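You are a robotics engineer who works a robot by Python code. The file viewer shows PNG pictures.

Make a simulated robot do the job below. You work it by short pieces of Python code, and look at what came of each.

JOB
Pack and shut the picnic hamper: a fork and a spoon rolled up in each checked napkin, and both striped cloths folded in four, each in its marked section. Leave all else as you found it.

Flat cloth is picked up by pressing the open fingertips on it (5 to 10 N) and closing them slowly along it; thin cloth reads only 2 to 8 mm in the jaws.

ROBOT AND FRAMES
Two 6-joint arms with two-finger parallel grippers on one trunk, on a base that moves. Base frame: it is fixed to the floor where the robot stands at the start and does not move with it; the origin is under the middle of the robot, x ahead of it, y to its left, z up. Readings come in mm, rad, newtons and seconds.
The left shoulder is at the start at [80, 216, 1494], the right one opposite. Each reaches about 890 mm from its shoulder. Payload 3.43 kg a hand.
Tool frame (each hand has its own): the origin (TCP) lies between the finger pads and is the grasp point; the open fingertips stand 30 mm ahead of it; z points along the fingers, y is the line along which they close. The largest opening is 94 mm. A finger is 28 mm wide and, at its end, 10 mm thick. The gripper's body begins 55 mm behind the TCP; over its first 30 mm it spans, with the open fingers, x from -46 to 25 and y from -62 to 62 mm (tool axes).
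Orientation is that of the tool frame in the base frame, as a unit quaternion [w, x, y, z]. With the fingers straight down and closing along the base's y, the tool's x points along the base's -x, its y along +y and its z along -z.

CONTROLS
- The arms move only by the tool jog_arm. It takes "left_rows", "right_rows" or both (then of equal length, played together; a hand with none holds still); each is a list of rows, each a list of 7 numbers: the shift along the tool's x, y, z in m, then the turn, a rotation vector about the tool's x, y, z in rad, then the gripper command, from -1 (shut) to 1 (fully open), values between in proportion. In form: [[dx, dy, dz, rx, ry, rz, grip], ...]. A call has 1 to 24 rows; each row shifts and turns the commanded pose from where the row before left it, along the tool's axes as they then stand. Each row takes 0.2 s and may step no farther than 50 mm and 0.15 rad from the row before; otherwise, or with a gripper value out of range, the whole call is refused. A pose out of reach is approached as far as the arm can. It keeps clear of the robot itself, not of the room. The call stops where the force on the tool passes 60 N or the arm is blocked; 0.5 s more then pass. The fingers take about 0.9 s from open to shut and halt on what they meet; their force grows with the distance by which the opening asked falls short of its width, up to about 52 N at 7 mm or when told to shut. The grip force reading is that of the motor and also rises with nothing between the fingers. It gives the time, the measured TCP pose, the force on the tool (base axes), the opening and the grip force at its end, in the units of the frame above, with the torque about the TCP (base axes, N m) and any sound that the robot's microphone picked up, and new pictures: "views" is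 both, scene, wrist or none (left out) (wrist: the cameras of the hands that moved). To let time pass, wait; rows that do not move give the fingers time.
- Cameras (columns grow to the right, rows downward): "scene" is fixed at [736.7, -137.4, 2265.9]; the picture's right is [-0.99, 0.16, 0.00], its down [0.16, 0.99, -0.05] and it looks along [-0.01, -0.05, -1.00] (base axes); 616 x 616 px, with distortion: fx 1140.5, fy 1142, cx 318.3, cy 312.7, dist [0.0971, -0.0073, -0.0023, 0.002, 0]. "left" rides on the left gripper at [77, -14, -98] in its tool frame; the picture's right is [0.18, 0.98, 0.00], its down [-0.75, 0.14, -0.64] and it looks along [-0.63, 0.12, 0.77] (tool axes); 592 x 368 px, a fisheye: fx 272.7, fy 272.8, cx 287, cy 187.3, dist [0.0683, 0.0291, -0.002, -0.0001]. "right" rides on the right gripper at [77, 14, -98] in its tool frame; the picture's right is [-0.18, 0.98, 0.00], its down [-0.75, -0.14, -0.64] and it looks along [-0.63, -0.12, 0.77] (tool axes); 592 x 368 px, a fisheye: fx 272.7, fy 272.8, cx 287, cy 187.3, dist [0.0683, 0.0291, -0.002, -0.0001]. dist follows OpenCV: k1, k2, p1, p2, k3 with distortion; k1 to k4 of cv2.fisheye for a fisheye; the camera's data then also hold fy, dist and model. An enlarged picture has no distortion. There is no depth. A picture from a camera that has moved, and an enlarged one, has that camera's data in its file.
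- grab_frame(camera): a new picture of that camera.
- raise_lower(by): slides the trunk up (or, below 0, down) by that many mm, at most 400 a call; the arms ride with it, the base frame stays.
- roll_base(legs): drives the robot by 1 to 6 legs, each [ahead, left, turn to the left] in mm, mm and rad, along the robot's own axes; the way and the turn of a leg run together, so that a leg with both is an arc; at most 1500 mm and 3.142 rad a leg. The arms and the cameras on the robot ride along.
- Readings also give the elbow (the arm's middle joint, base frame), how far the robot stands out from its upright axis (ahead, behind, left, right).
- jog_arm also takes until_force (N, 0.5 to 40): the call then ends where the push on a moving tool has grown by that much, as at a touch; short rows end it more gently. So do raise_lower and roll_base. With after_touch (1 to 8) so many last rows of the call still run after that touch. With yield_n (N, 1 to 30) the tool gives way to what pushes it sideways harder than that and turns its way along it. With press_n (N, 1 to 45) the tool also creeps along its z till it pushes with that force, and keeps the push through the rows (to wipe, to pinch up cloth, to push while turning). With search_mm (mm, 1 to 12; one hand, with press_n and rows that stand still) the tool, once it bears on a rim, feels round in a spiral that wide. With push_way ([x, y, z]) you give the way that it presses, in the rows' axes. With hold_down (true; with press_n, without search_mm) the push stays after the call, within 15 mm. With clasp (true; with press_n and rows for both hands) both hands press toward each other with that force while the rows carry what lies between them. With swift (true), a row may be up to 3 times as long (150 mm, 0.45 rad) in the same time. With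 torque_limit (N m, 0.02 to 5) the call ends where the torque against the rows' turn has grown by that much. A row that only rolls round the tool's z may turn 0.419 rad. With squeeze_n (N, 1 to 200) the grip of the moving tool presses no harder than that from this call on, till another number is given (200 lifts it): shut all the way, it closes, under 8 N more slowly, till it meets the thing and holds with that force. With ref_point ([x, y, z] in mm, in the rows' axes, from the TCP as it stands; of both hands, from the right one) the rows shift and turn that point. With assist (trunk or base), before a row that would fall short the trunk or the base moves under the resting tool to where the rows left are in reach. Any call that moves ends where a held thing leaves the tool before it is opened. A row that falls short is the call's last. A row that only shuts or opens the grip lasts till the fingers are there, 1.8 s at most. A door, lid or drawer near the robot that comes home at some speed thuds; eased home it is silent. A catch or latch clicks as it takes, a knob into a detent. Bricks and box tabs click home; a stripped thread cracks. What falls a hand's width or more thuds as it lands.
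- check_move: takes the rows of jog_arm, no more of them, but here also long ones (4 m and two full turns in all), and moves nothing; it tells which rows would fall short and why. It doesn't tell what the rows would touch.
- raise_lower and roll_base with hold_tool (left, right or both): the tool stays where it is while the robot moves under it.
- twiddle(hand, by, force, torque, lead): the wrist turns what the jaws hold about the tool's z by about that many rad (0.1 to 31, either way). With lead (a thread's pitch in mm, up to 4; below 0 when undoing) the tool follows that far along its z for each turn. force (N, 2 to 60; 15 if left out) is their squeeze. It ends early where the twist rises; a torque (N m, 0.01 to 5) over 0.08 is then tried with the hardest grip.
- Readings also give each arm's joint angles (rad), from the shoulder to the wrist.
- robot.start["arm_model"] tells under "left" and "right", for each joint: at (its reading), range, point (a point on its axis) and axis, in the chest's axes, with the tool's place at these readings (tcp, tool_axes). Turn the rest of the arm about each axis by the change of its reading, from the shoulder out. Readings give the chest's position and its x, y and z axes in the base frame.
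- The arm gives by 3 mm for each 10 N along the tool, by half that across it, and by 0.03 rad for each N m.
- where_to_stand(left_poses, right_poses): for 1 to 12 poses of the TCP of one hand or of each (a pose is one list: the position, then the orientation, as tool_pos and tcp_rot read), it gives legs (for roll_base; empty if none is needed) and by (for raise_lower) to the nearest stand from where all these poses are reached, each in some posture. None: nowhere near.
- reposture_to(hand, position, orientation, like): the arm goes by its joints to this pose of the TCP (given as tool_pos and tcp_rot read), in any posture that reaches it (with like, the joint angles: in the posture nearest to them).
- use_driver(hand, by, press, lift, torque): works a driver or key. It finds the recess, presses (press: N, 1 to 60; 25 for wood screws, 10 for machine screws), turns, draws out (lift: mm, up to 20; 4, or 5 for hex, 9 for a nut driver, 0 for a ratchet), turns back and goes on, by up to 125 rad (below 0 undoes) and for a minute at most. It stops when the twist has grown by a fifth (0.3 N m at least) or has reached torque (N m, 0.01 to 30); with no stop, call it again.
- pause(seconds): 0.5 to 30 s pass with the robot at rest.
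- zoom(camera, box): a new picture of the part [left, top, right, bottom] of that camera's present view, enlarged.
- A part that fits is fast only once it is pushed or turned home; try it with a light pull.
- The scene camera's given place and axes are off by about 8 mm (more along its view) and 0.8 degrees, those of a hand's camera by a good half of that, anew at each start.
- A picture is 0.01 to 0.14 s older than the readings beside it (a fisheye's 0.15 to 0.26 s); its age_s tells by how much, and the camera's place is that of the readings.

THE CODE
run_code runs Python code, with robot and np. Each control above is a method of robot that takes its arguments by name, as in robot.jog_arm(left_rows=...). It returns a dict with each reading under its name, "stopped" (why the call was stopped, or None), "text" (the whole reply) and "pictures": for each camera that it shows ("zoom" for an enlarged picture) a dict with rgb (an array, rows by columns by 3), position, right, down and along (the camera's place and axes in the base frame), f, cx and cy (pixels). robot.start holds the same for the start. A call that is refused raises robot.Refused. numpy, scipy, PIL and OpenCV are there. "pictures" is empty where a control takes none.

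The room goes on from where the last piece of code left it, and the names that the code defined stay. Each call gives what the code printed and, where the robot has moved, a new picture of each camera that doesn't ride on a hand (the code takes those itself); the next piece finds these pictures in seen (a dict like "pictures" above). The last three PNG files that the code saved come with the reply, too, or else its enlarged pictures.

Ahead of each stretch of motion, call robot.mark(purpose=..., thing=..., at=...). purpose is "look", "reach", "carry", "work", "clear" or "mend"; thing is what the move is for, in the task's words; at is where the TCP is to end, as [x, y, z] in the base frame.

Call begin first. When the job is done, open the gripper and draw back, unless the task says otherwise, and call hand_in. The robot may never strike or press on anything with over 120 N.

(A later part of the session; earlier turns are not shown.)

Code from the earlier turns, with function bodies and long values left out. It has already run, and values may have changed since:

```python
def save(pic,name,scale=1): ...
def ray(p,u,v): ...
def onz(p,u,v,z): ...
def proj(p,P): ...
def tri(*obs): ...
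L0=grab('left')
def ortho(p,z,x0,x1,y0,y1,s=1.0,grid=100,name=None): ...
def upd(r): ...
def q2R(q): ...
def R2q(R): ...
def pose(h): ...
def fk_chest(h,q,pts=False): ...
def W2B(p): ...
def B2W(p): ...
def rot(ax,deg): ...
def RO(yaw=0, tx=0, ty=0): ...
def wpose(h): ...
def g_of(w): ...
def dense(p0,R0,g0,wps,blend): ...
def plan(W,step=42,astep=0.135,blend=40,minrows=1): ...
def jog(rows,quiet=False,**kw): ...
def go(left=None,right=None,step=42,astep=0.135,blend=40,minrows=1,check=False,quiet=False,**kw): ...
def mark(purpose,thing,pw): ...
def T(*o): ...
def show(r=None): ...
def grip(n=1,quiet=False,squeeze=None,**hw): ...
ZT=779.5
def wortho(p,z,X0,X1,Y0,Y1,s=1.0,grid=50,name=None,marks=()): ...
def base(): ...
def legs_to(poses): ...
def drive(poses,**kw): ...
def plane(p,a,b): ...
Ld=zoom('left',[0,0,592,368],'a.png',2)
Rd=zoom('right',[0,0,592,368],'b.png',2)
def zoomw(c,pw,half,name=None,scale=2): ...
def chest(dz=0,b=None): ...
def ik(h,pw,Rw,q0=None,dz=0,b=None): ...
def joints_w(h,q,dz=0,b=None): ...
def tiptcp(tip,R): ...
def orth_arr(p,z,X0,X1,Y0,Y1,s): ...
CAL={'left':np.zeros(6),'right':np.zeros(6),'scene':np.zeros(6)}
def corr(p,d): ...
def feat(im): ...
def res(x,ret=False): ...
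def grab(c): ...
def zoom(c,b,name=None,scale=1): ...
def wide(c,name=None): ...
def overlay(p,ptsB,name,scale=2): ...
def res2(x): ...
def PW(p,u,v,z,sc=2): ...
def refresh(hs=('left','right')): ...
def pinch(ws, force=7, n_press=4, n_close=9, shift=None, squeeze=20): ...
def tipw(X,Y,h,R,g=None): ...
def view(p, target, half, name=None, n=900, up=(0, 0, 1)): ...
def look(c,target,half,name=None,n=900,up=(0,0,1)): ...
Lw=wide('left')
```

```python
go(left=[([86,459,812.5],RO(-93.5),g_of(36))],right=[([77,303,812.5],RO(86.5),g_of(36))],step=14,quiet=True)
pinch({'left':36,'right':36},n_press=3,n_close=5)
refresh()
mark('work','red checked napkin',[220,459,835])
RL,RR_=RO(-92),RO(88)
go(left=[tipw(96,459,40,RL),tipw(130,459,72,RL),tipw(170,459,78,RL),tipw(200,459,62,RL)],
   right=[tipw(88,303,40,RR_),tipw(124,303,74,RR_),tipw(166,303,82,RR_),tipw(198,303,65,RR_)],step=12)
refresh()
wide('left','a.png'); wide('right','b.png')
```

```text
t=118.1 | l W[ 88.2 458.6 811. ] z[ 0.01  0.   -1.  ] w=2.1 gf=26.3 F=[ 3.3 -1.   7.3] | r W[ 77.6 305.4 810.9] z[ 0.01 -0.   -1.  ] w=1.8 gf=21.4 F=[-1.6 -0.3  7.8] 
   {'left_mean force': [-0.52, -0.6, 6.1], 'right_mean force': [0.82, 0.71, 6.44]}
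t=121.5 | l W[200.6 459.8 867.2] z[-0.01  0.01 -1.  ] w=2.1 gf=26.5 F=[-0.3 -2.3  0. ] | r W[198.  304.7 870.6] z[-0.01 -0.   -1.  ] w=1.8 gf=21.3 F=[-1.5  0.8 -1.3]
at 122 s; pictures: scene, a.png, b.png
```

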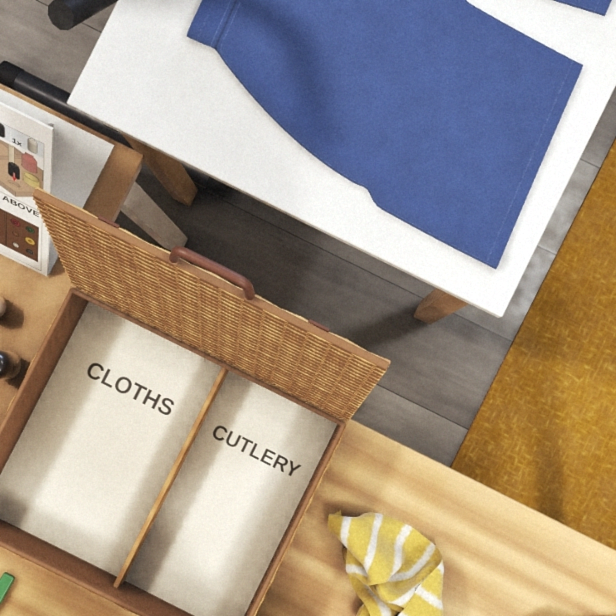

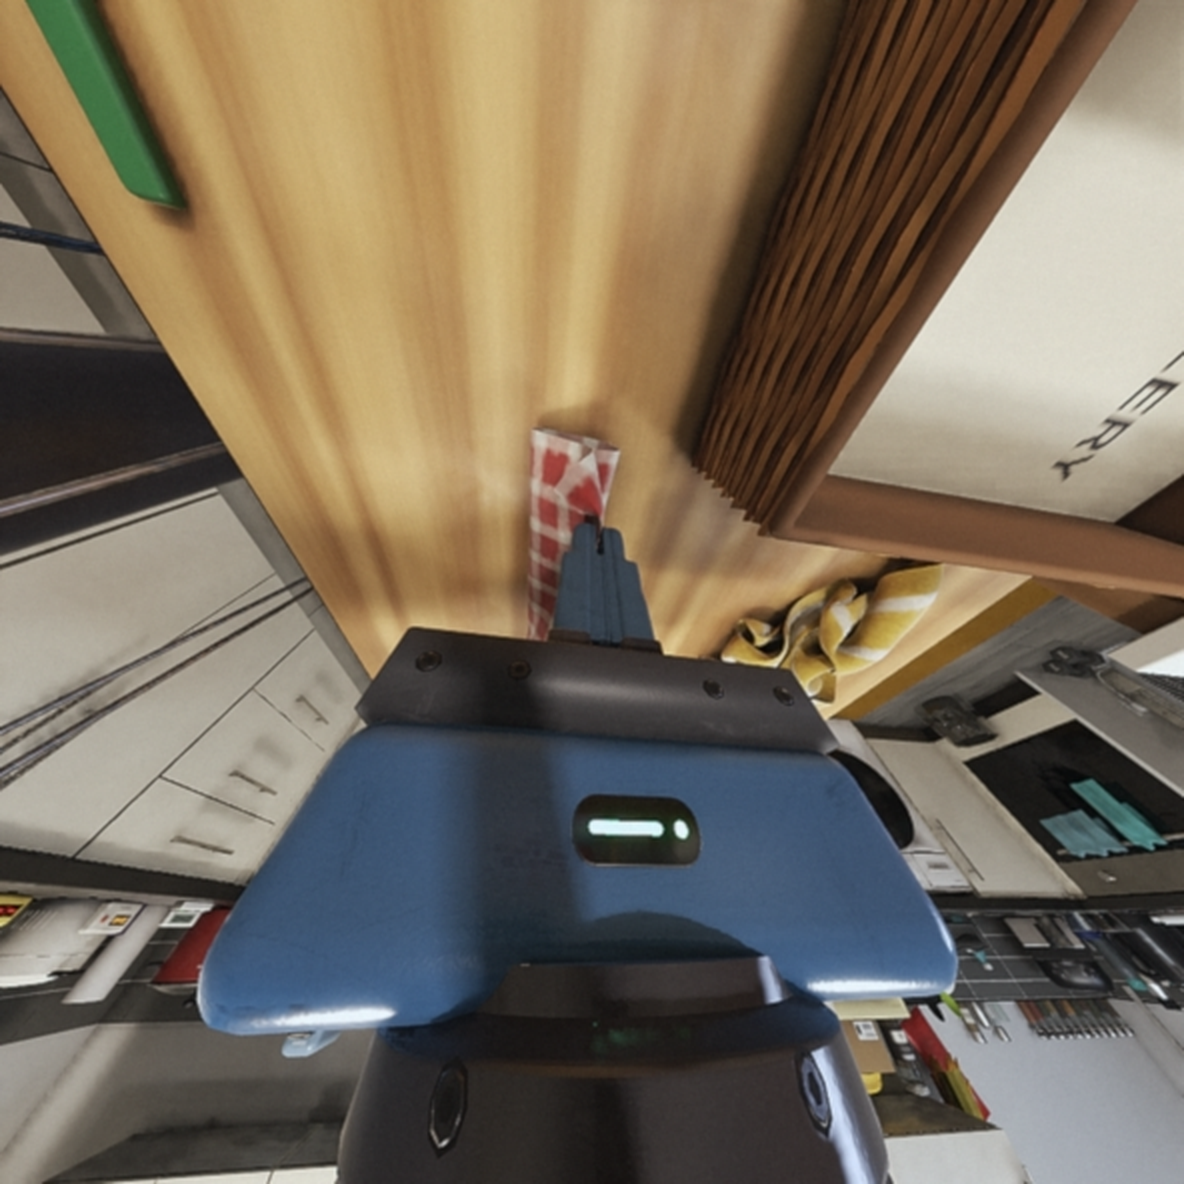

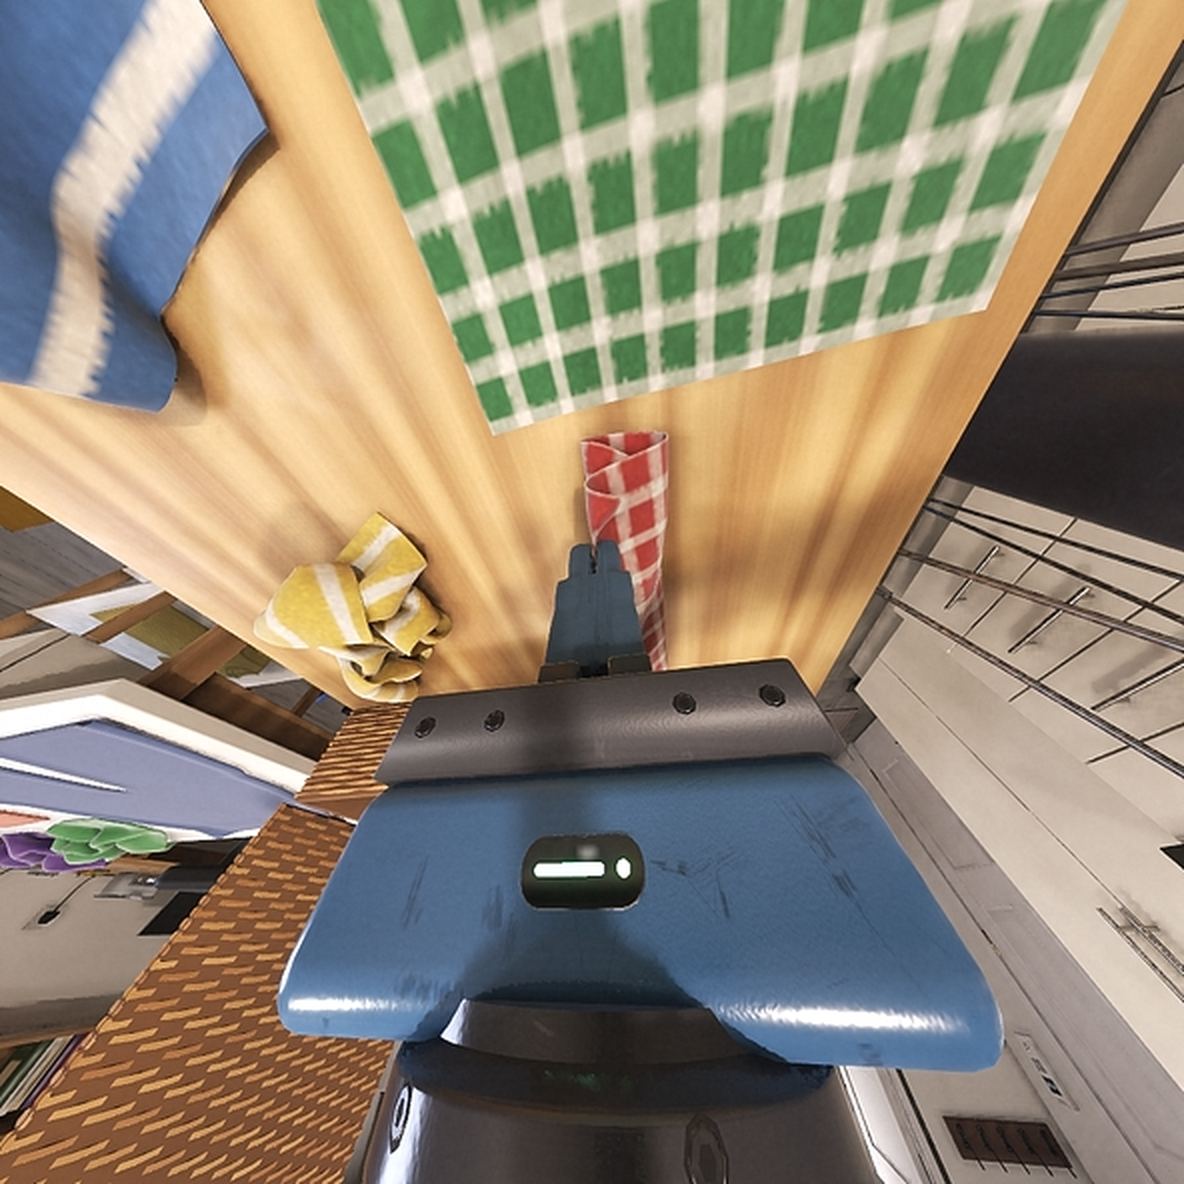

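```python
Lw=wide('left'); Rw=wide('right')
print('L near/far',PW(Lw,533,430,ZT+10),PW(Lw,620,449,ZT+10),' R near/far',PW(Rw,668,432,ZT+10),PW(Rw,582,441,ZT+10))
Ldc=corr(Ld,CAL['left'])
def T2(*o):
    X,e=tri(*[(p,(u+.5)/2-.5,(v+.5)/2-.5) for p,u,v in o]); return B2W(X).round(1),e
print('rim corner FR',T2((Lw,772,535),(Ldc,535,370)),'base corner',PW(Lw,695,466,ZT))
Rdc=corr(Rd,CAL['right'])
print('rim corner FR',T2((Lw,772,535),(Rdc,1062,558)))
look('left',[190,480,800],60,'a.png'); look('right',[190,280,800],60,'b.png')
```

```text
L near/far [158.91993373 501.61052399 789.5       ] [208.83501597 499.61695771 789.5       ]  R near/far [148.39877086 260.83741298 789.5       ] [196.07410955 255.01377498 789.5       ]
rim corner FR (array([258.4, 498.5, 875.7]), [1.1, 1.1]) base corner [259.29215325 495.33594457 779.5       ]
rim corner FR (array([257.4, 497.8, 876.5]), [0.1, 0.1])
at 122 s; pictures: a.png, b.png
```

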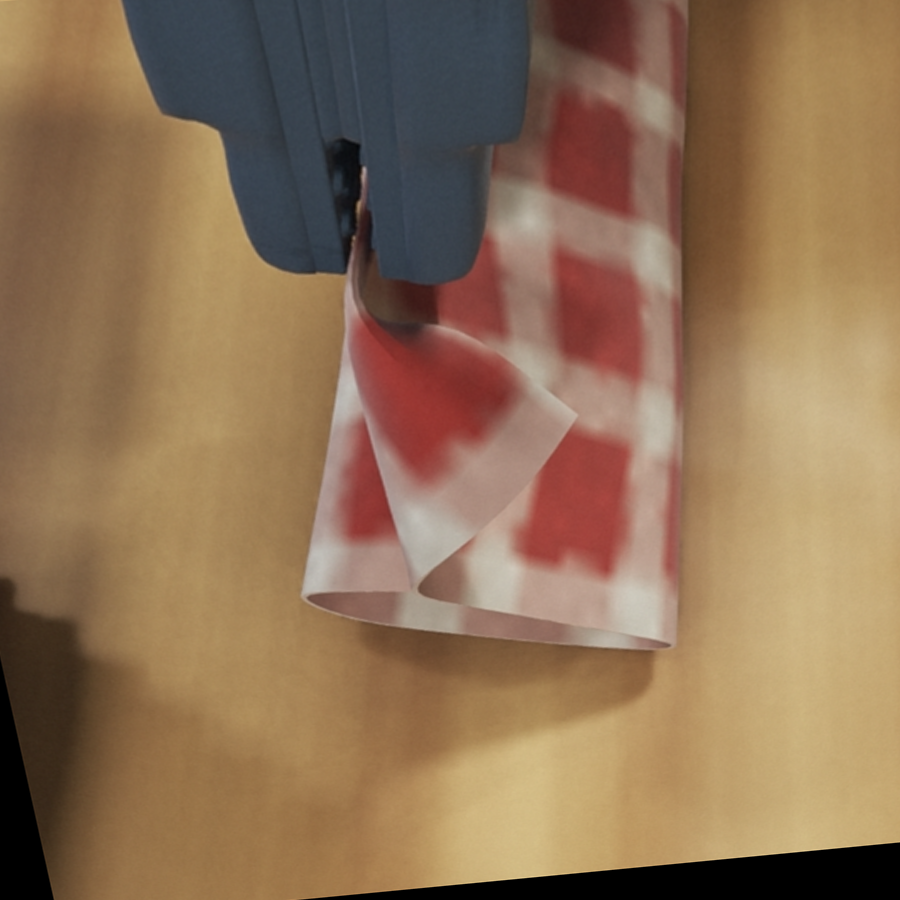

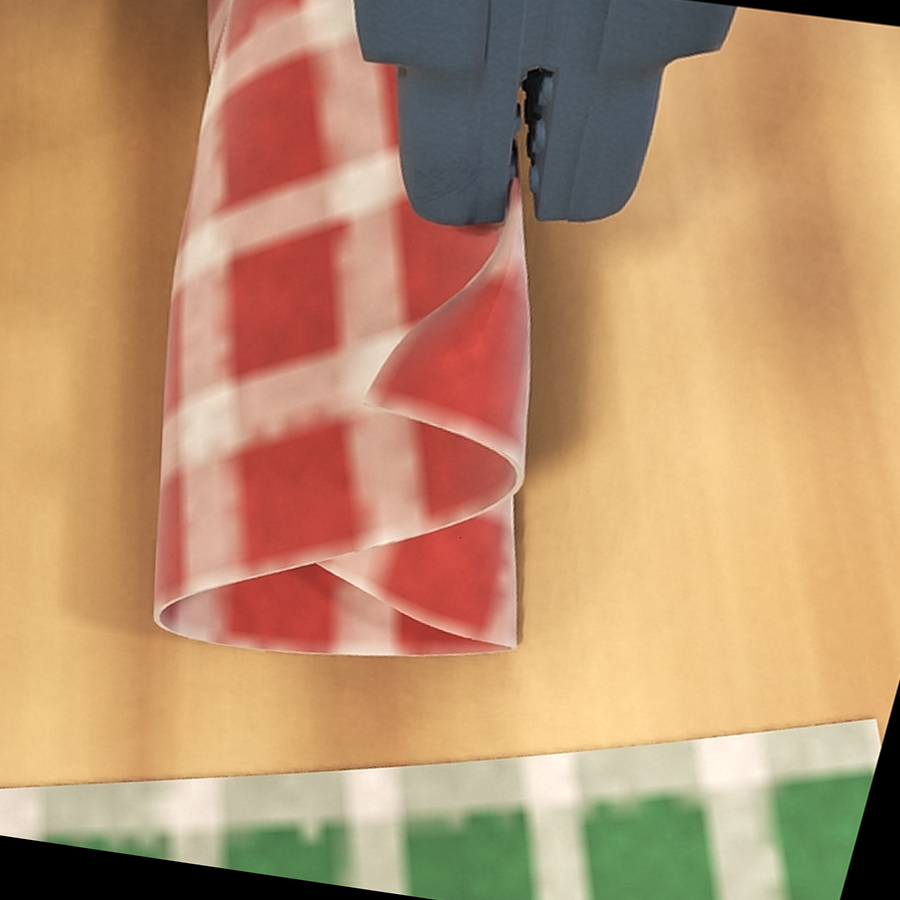

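```python
RL2,RR2=RO(-92,ty=18),RO(88,ty=18)
go(left=[tipw(217,459,38,RO(-92,ty=10)),tipw(224,459,16,RL2)],right=[tipw(213,303,40,RO(88,ty=10)),tipw(220,303,16,RR2)],step=8,astep=0.08)
refresh()
look('left',[200,480,800],60,'a.png',600); look('right',[200,280,800],60,'b.png',600)
```

```text
t=123.7 | l W[233.4 459.7 824.3] z[-0.31  0.   -0.95] w=2.1 gf=25.9 F=[ 1.1 -3.  -2. ] | r W[229.5 304.9 823.3] z[-0.31 -0.   -0.95] w=2.1 gf=21.8 F=[ 0.3  1.2 -0.2]
at 124 s; pictures: scene, a.png, b.png
```

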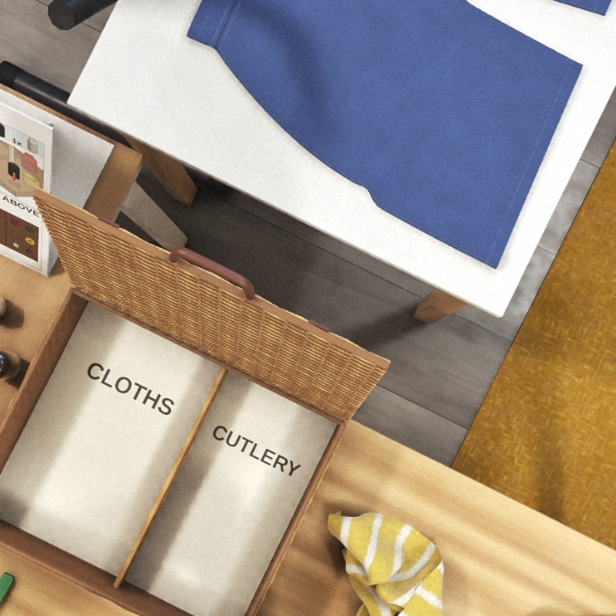

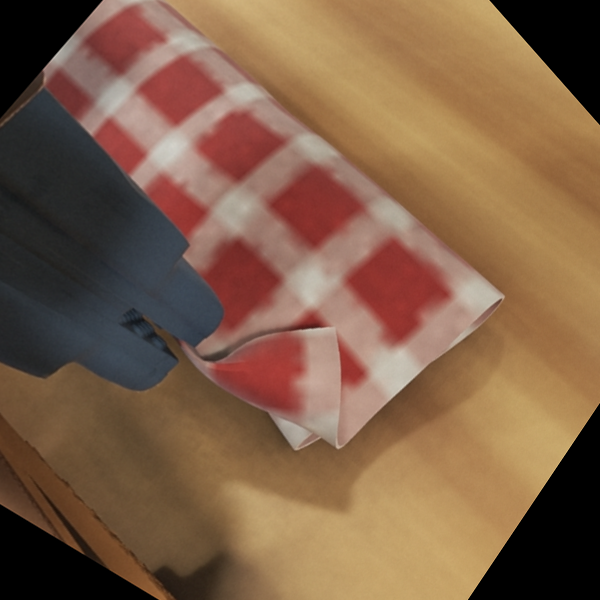

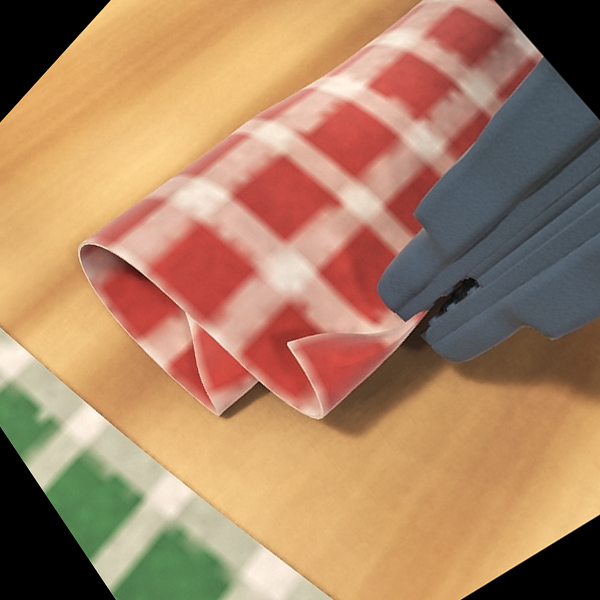

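```python
grip(left=9,right=9,quiet=True)
mark('clear','red napkin roll',[190,380,885])
go(left=[tipw(230,459,9,RL2),tipw(243,459,9,RL2)],right=[tipw(226,303,9,RR2),tipw(239,303,9,RR2)],step=8,blend=3,quiet=True)
go(left=[tipw(243,456,50,RO(-92,ty=10)),([205,410,895],RO(-92),g_of(60)),([190,380,885],RO(-92),g_of(75))],right=[tipw(239,298,50,RO(88,ty=10)),([205,200,900],RO(88,tx=15),g_of(30)),([190,130,905],RO(88,tx=25),g_of(70))],step=30,blend=25)
refresh()
wortho(wide('left'),ZT+12,100,280,230,540,3.5,grid=10,name='a.png'); look('right',[190,300,795],70,'b.png')
```

```text
t=129.1 | l W[190.5 379.9 885. ] z[-0.  0. -1.] w=74.9 gf=0.1 F=[ 1.7 -0.6 -0.4] | r W[189.4 128.5 904.7] z[ 0.01  0.43 -0.9 ] w=70.0 gf=0.0 F=[ 0.2  4.  -1.3]
at 129 s; pictures: scene, a.png, b.png
```

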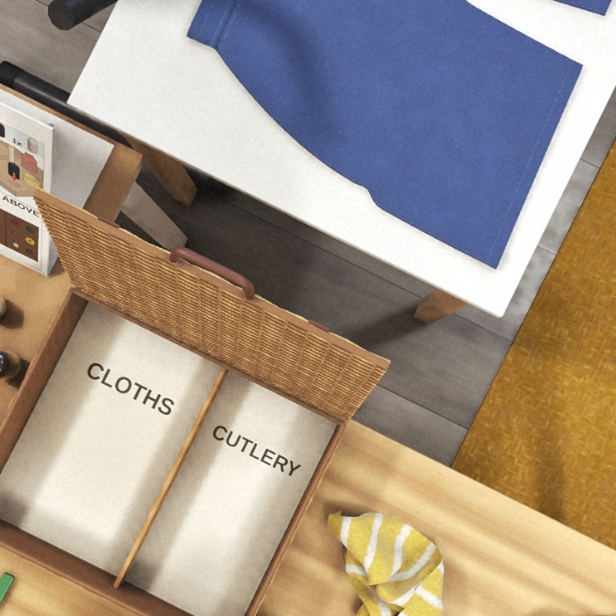

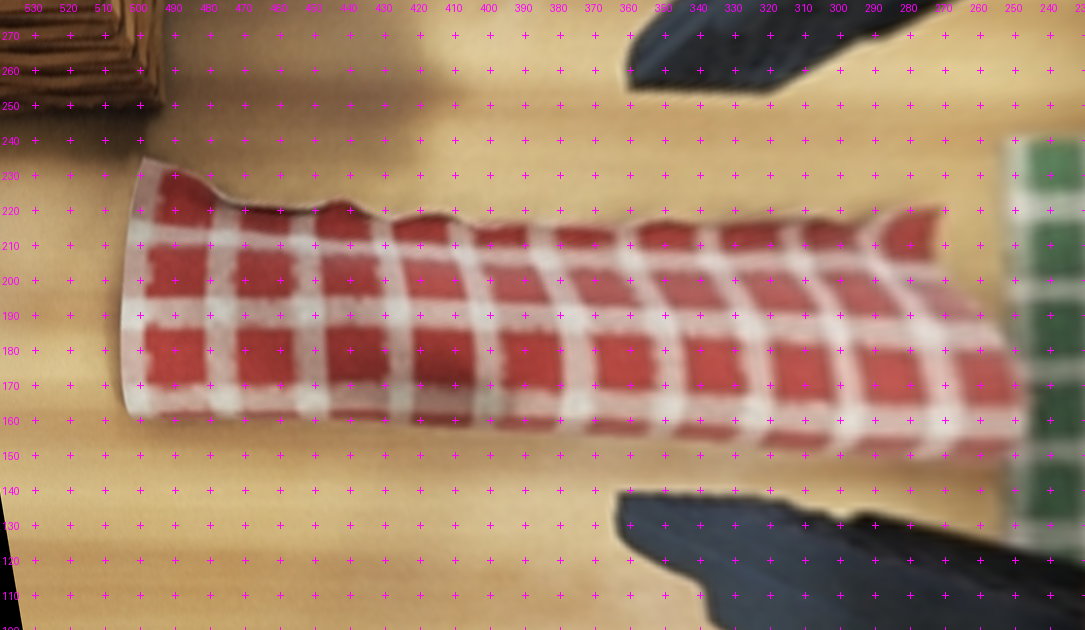

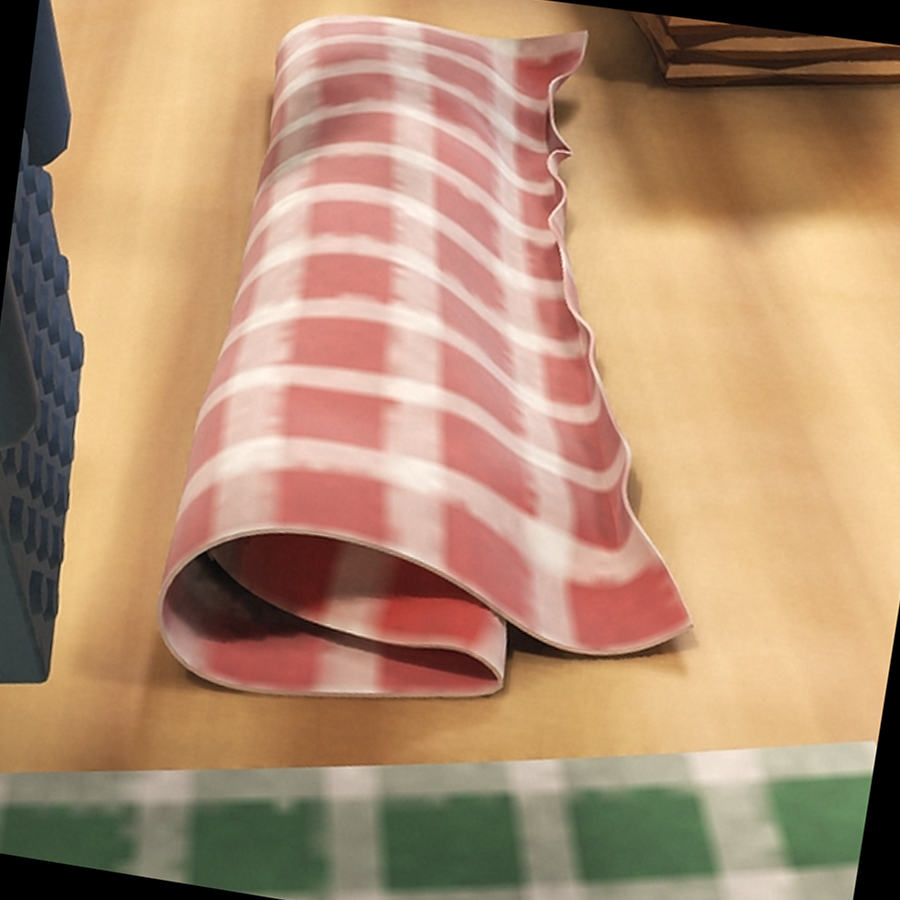

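```python
S1=grab('scene')
ZS1=zoom('scene',[0,160,400,560],'a.png',2)
save(Ldc,'b.png',2)
Lh=wide('left','c.png')
```

```text
at 129 s; pictures: a.png, b.png, c.png
```

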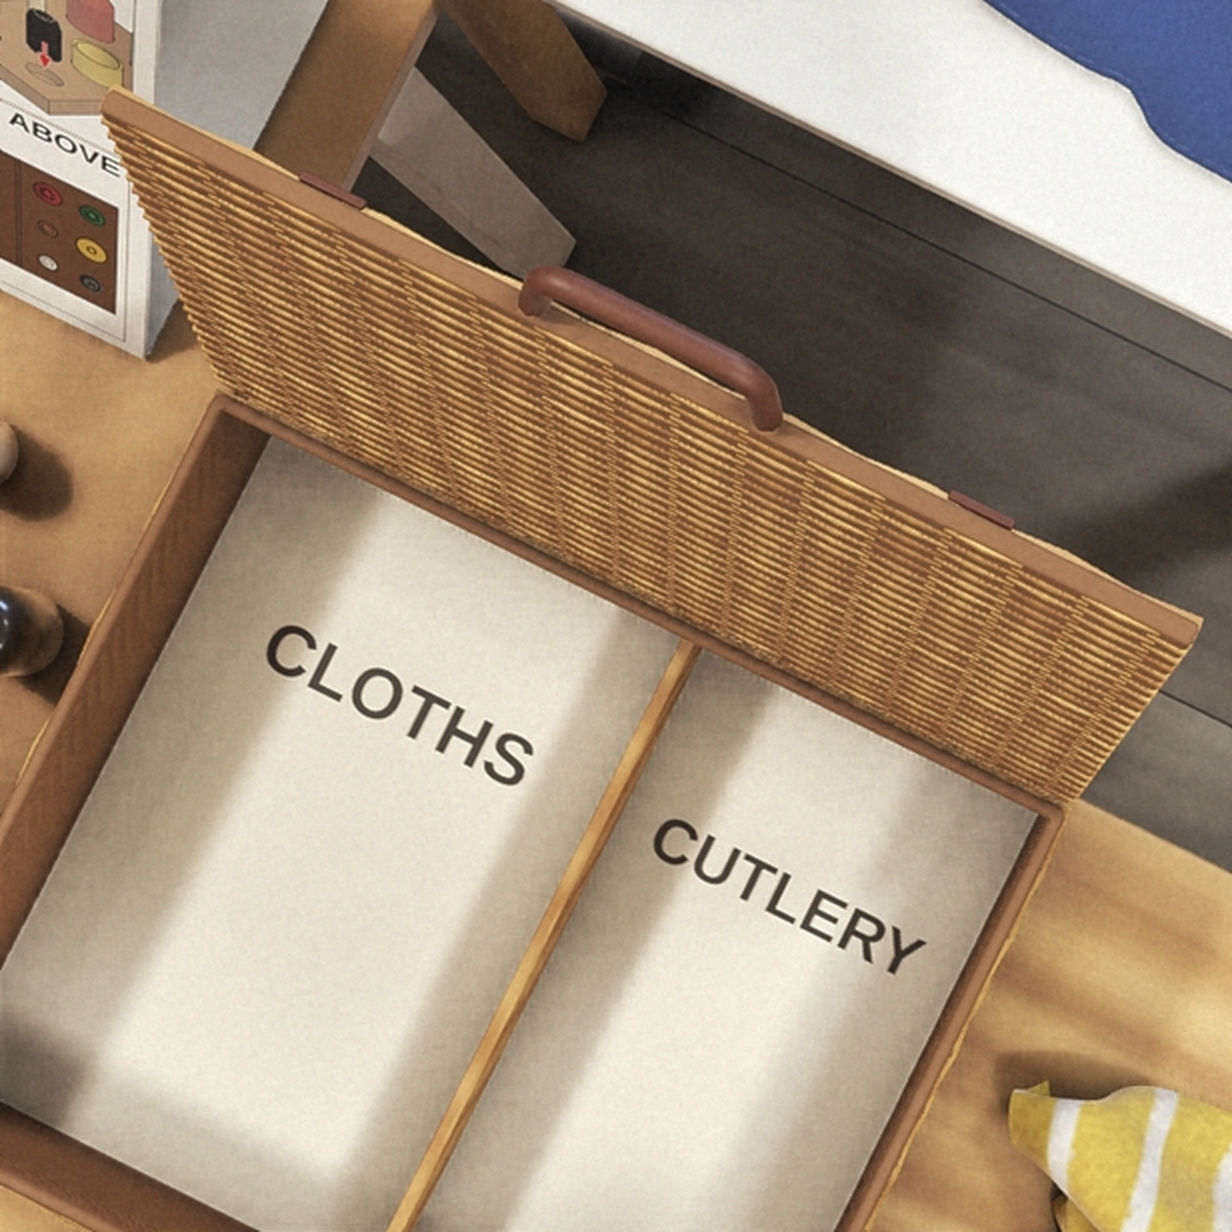

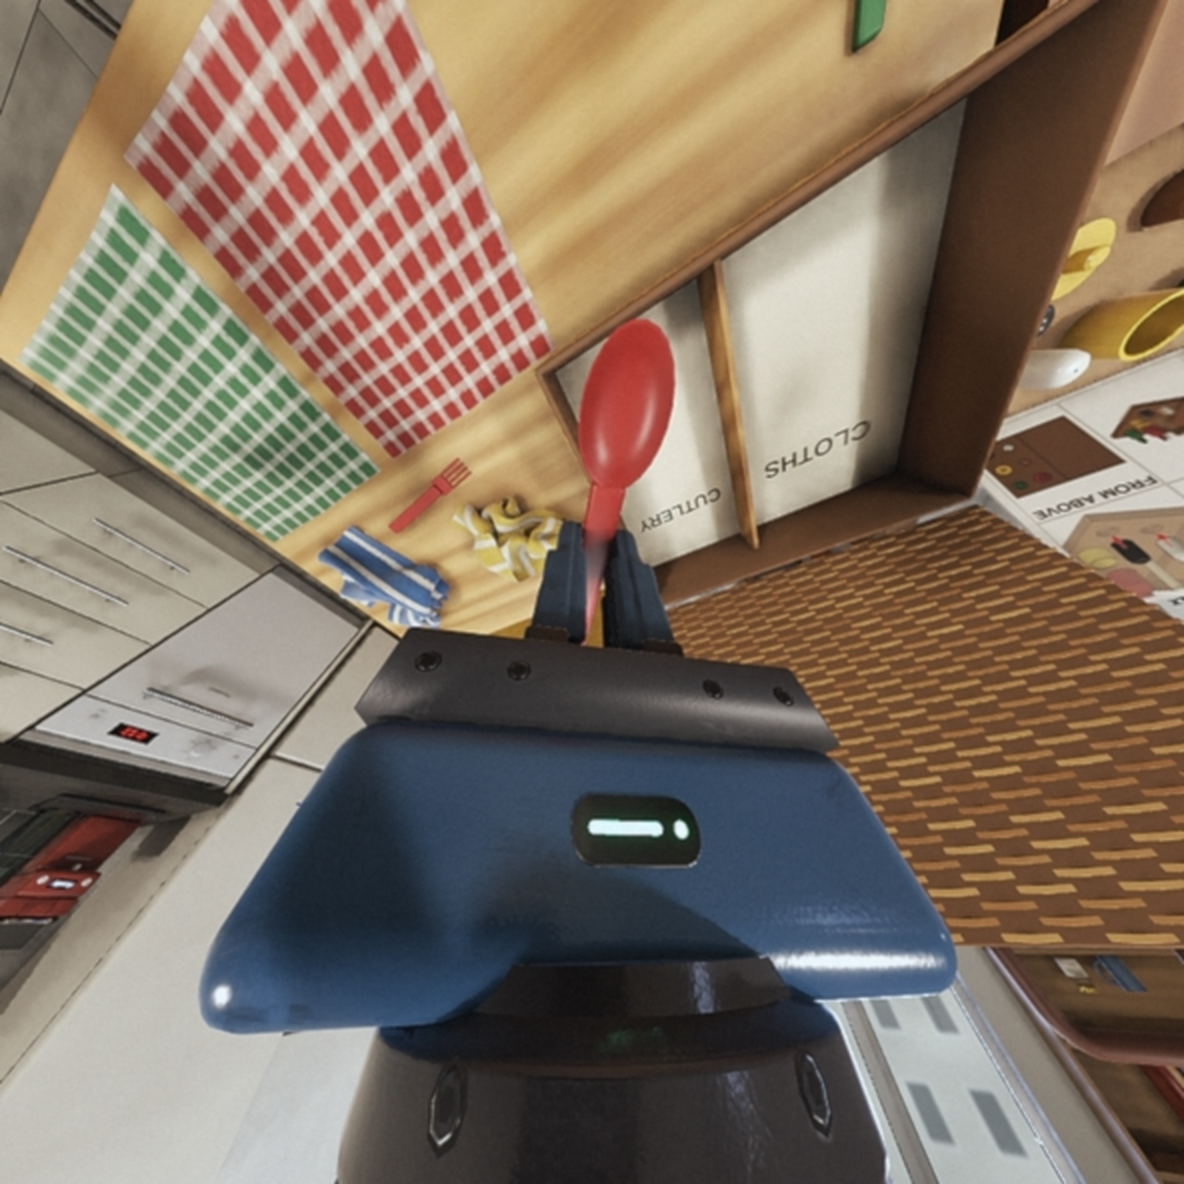

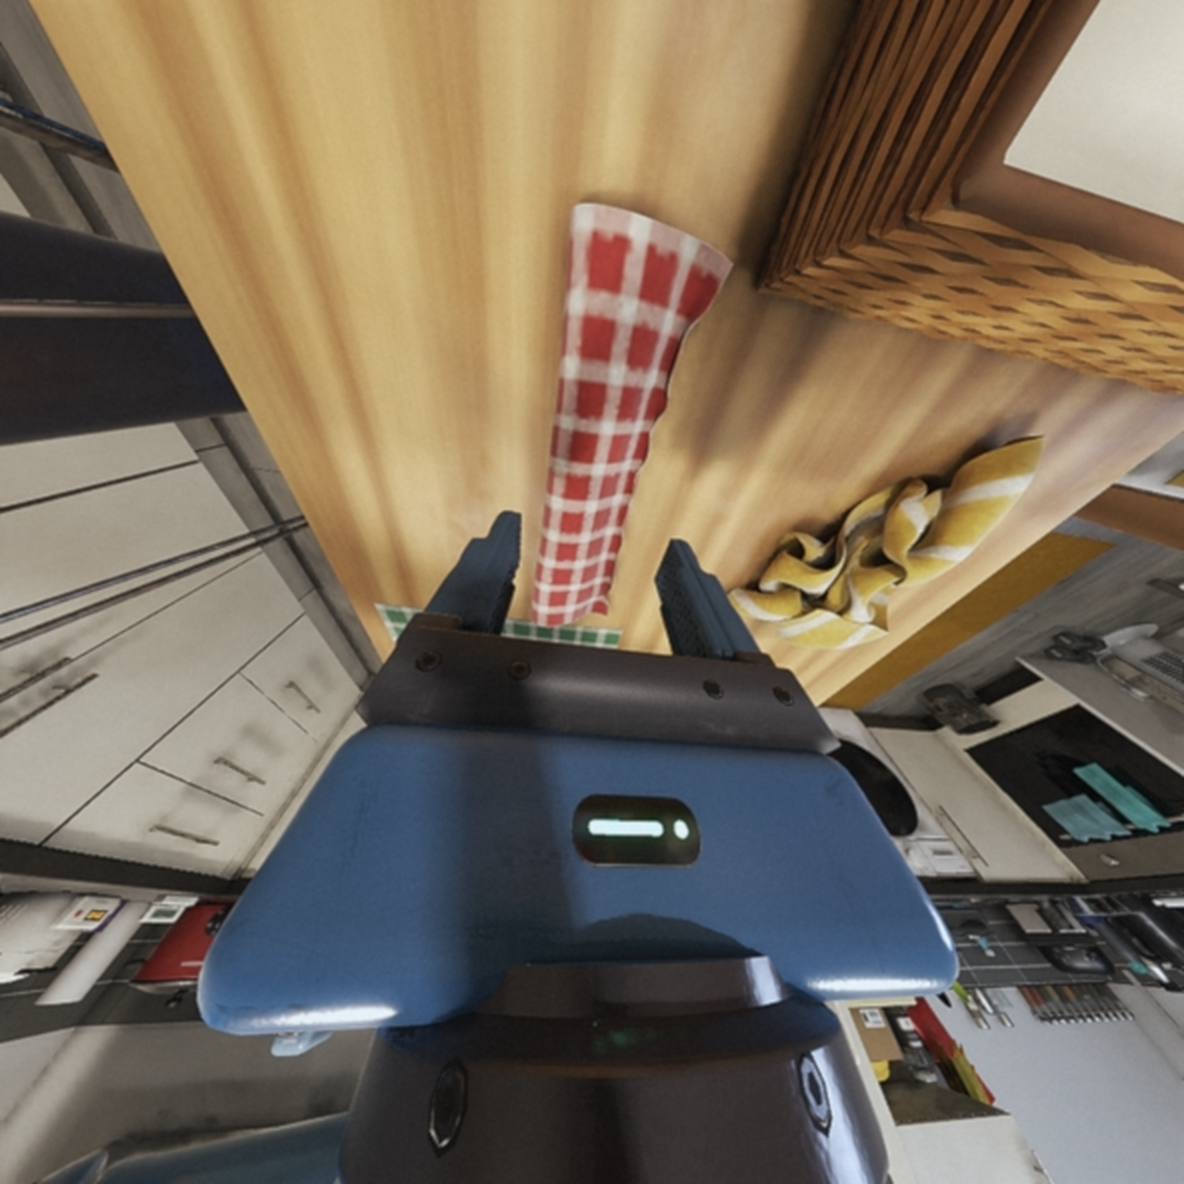

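```python
L0c=corr(L0,CAL['left'])
pts3={}
pts3['divF']=T2((L0c,468,443),(Ldc,718,263))
pts3['divB']=T2((L0c,237,288),(Ldc,755,547))
pts3['floorFR']=T2((Lh,1004,164),(Ldc,557,372))
pts3['rimBR']=T2((L0c,288,175),(Rdc,905,718))
pts3['floorBR']=T2((L0c,303,194),(Lw,1113,522))
print(pts3)
print('divB on back wall X=562:',[ (z,PW(Ldc,755,547,z).round()) for z in (820,830,840)])
for z in (783,787): print(z,'floor BL',PW(Ldc,897,471,z).round(),'div foot',PW(Ldc,742,534,z).round(),'text C',PW(Ldc,872,432,z).round())
print('rim BL',PW(Ldc,975,496,876).round())
print('scene: rimBR',PW(ZS1,1061,812,876).round(),'rimBL',PW(ZS1,218,394,876).round(),'divB',PW(ZS1,690,642,830).round(),'floor BL',PW(ZS1,270,437,785).round(),'yellow corner',PW(ZS1,1048,1081,781).round(),PW(Lh,1043,437,781).round())
```

```text
{'divF': (array([264.9, 664.7, 827.8]), [0.6, 0.6]), 'divB': (array([556.6, 661.9, 834.4]), [0.7, 0.7]), 'floorFR': (array([269.7, 511.3, 863. ]), [3.6, 3.6]), 'rimBR': (array([563.3, 496.8, 884.1]), [0.2, 0.2]), 'floorBR': (array([547.1, 525.1, 807.7]), [21.9, 21.9])}
divB on back wall X=562: [(820, array([569., 668., 820.])), (830, array([561., 664., 830.])), (840, array([553., 661., 840.]))]
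783 floor BL [561. 866. 783.] div foot [566. 665. 783.] text C [491. 829. 783.]
787 floor BL [558. 863. 787.] div foot [563. 664. 787.] text C [488. 826. 787.]
rim BL [563. 872. 876.]
scene: rimBR [562. 491. 876.] rimBL [561. 862. 876.] divB [555. 655. 830.] floor BL [552. 855. 785.] yellow corner [457. 443. 781.] [477. 465. 781.]
at 129 s; pictures: none, as the robot has not moved
```

```python
refresh()
mark('reach','red napkin roll',[179,380,811])
go(left=[([179,380,850],RO(-92.5),g_of(58)),([179,380,813],RO(-92.5),g_of(58))],step=14,quiet=True)
rows={'left':[[0,0,0,0,0,0,g_of(58)]]*3+[[0,0,0,0,0,0,g_of(w)] for w in (46,35)]+[[0,0,0,0,0,0,-1.]]*1}
jog(rows,press_n=4,squeeze_n=18)
refresh()
look('right',[180,300,795],70,'a.png'); wide('left','b.png')
```

```text
t=134.9 | l W[179.7 380.6 811.5] z[ 0.01 -0.   -1.  ] w=21.0 gf=15.9 F=[ 1.6 -1.8  1.1] | r W[189.8 129.6 905.1] z[ 0.01  0.42 -0.91] w=70.0 gf=0.1 F=[-0.4  2.7 -0.3] 
   {'left_mean force': [-0.59, -0.79, 3.71], 'right_mean force': [2.43, -1.23, -0.54]}
at 135 s; pictures: scene, a.png, b.png
```

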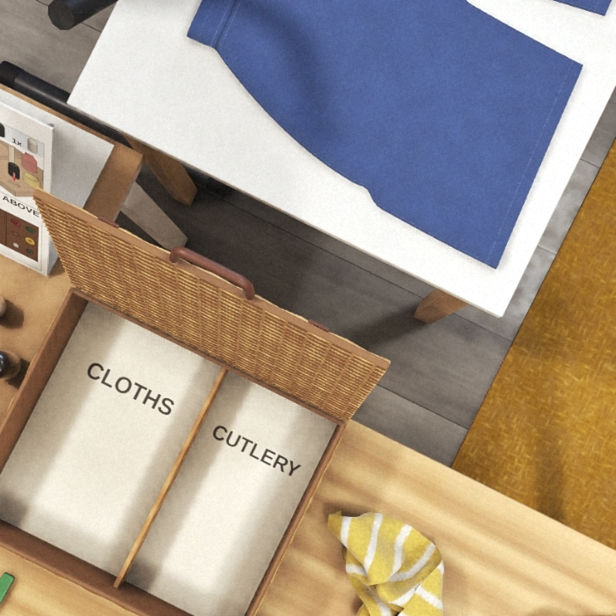

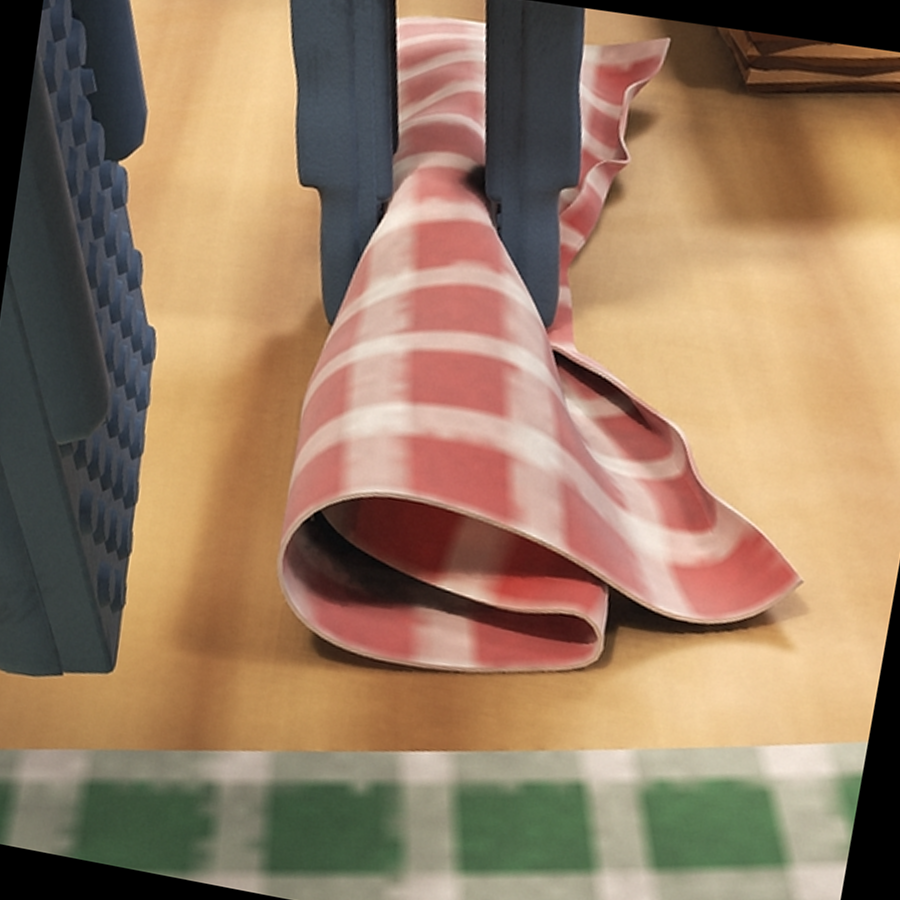

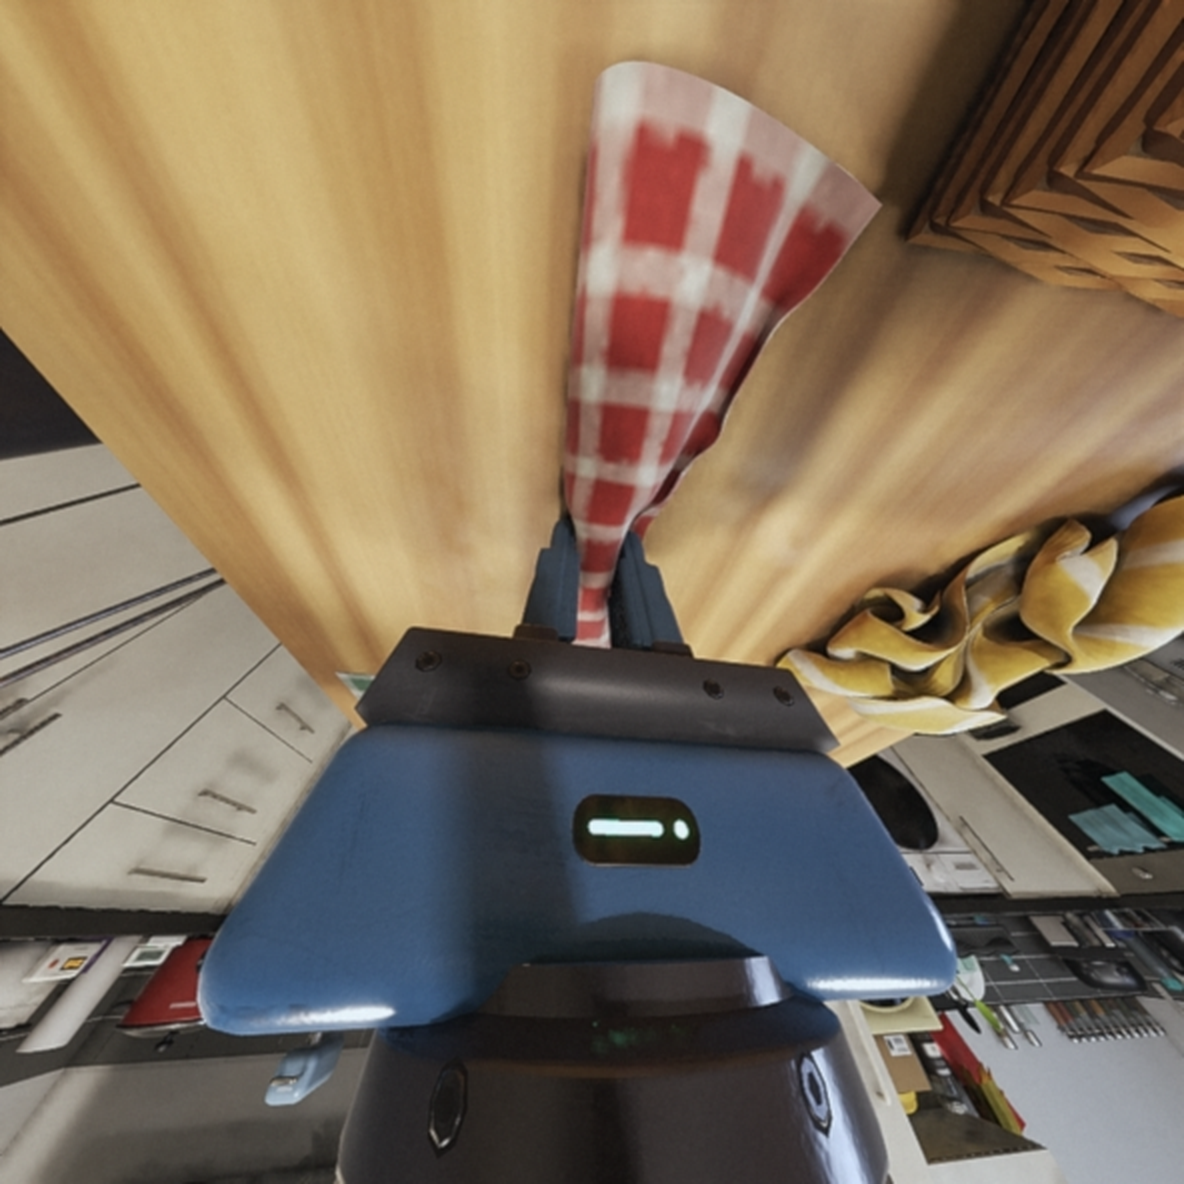

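```python
mark('carry','red napkin roll',[413,550,820])
go(left=[tipw(179,380,60,RO(-92.5)),tipw(200,400,135,RO(-80))],step=20)
refresh()
look('right',[190,340,885],90,'a.png'); wide('left','b.png')
for dz in (0,-60,-90,-120):
    print(dz,[round(ik('left',p,R,dz=dz)[1]) for p,R,_ in (tipw(413,560,170,RO(0,tx=-20)),tipw(413,540,80,RO(0,tx=-28)),tipw(413,550,14,RO(0,tx=-28)),tipw(413,615,10,RO(0)))])
```

```text
t=136.9 | l W[202.  400.1 942.9] z[-0.01  0.   -1.  ] w=20.6 gf=15.0 F=[-0.6 -2.5 -0.3] | r W[189.8 129.8 905.1] z[ 0.01  0.42 -0.91] w=70.0 gf=0.1 F=[-0.4  2.5 -0.3] 
0 [0, 19, 52, 40]
-60 [0, 0, 22, 10]
-90 [0, 0, 8, 0]
-120 [0, 0, 0, 0]
at 137 s; pictures: scene, a.png, b.png
```

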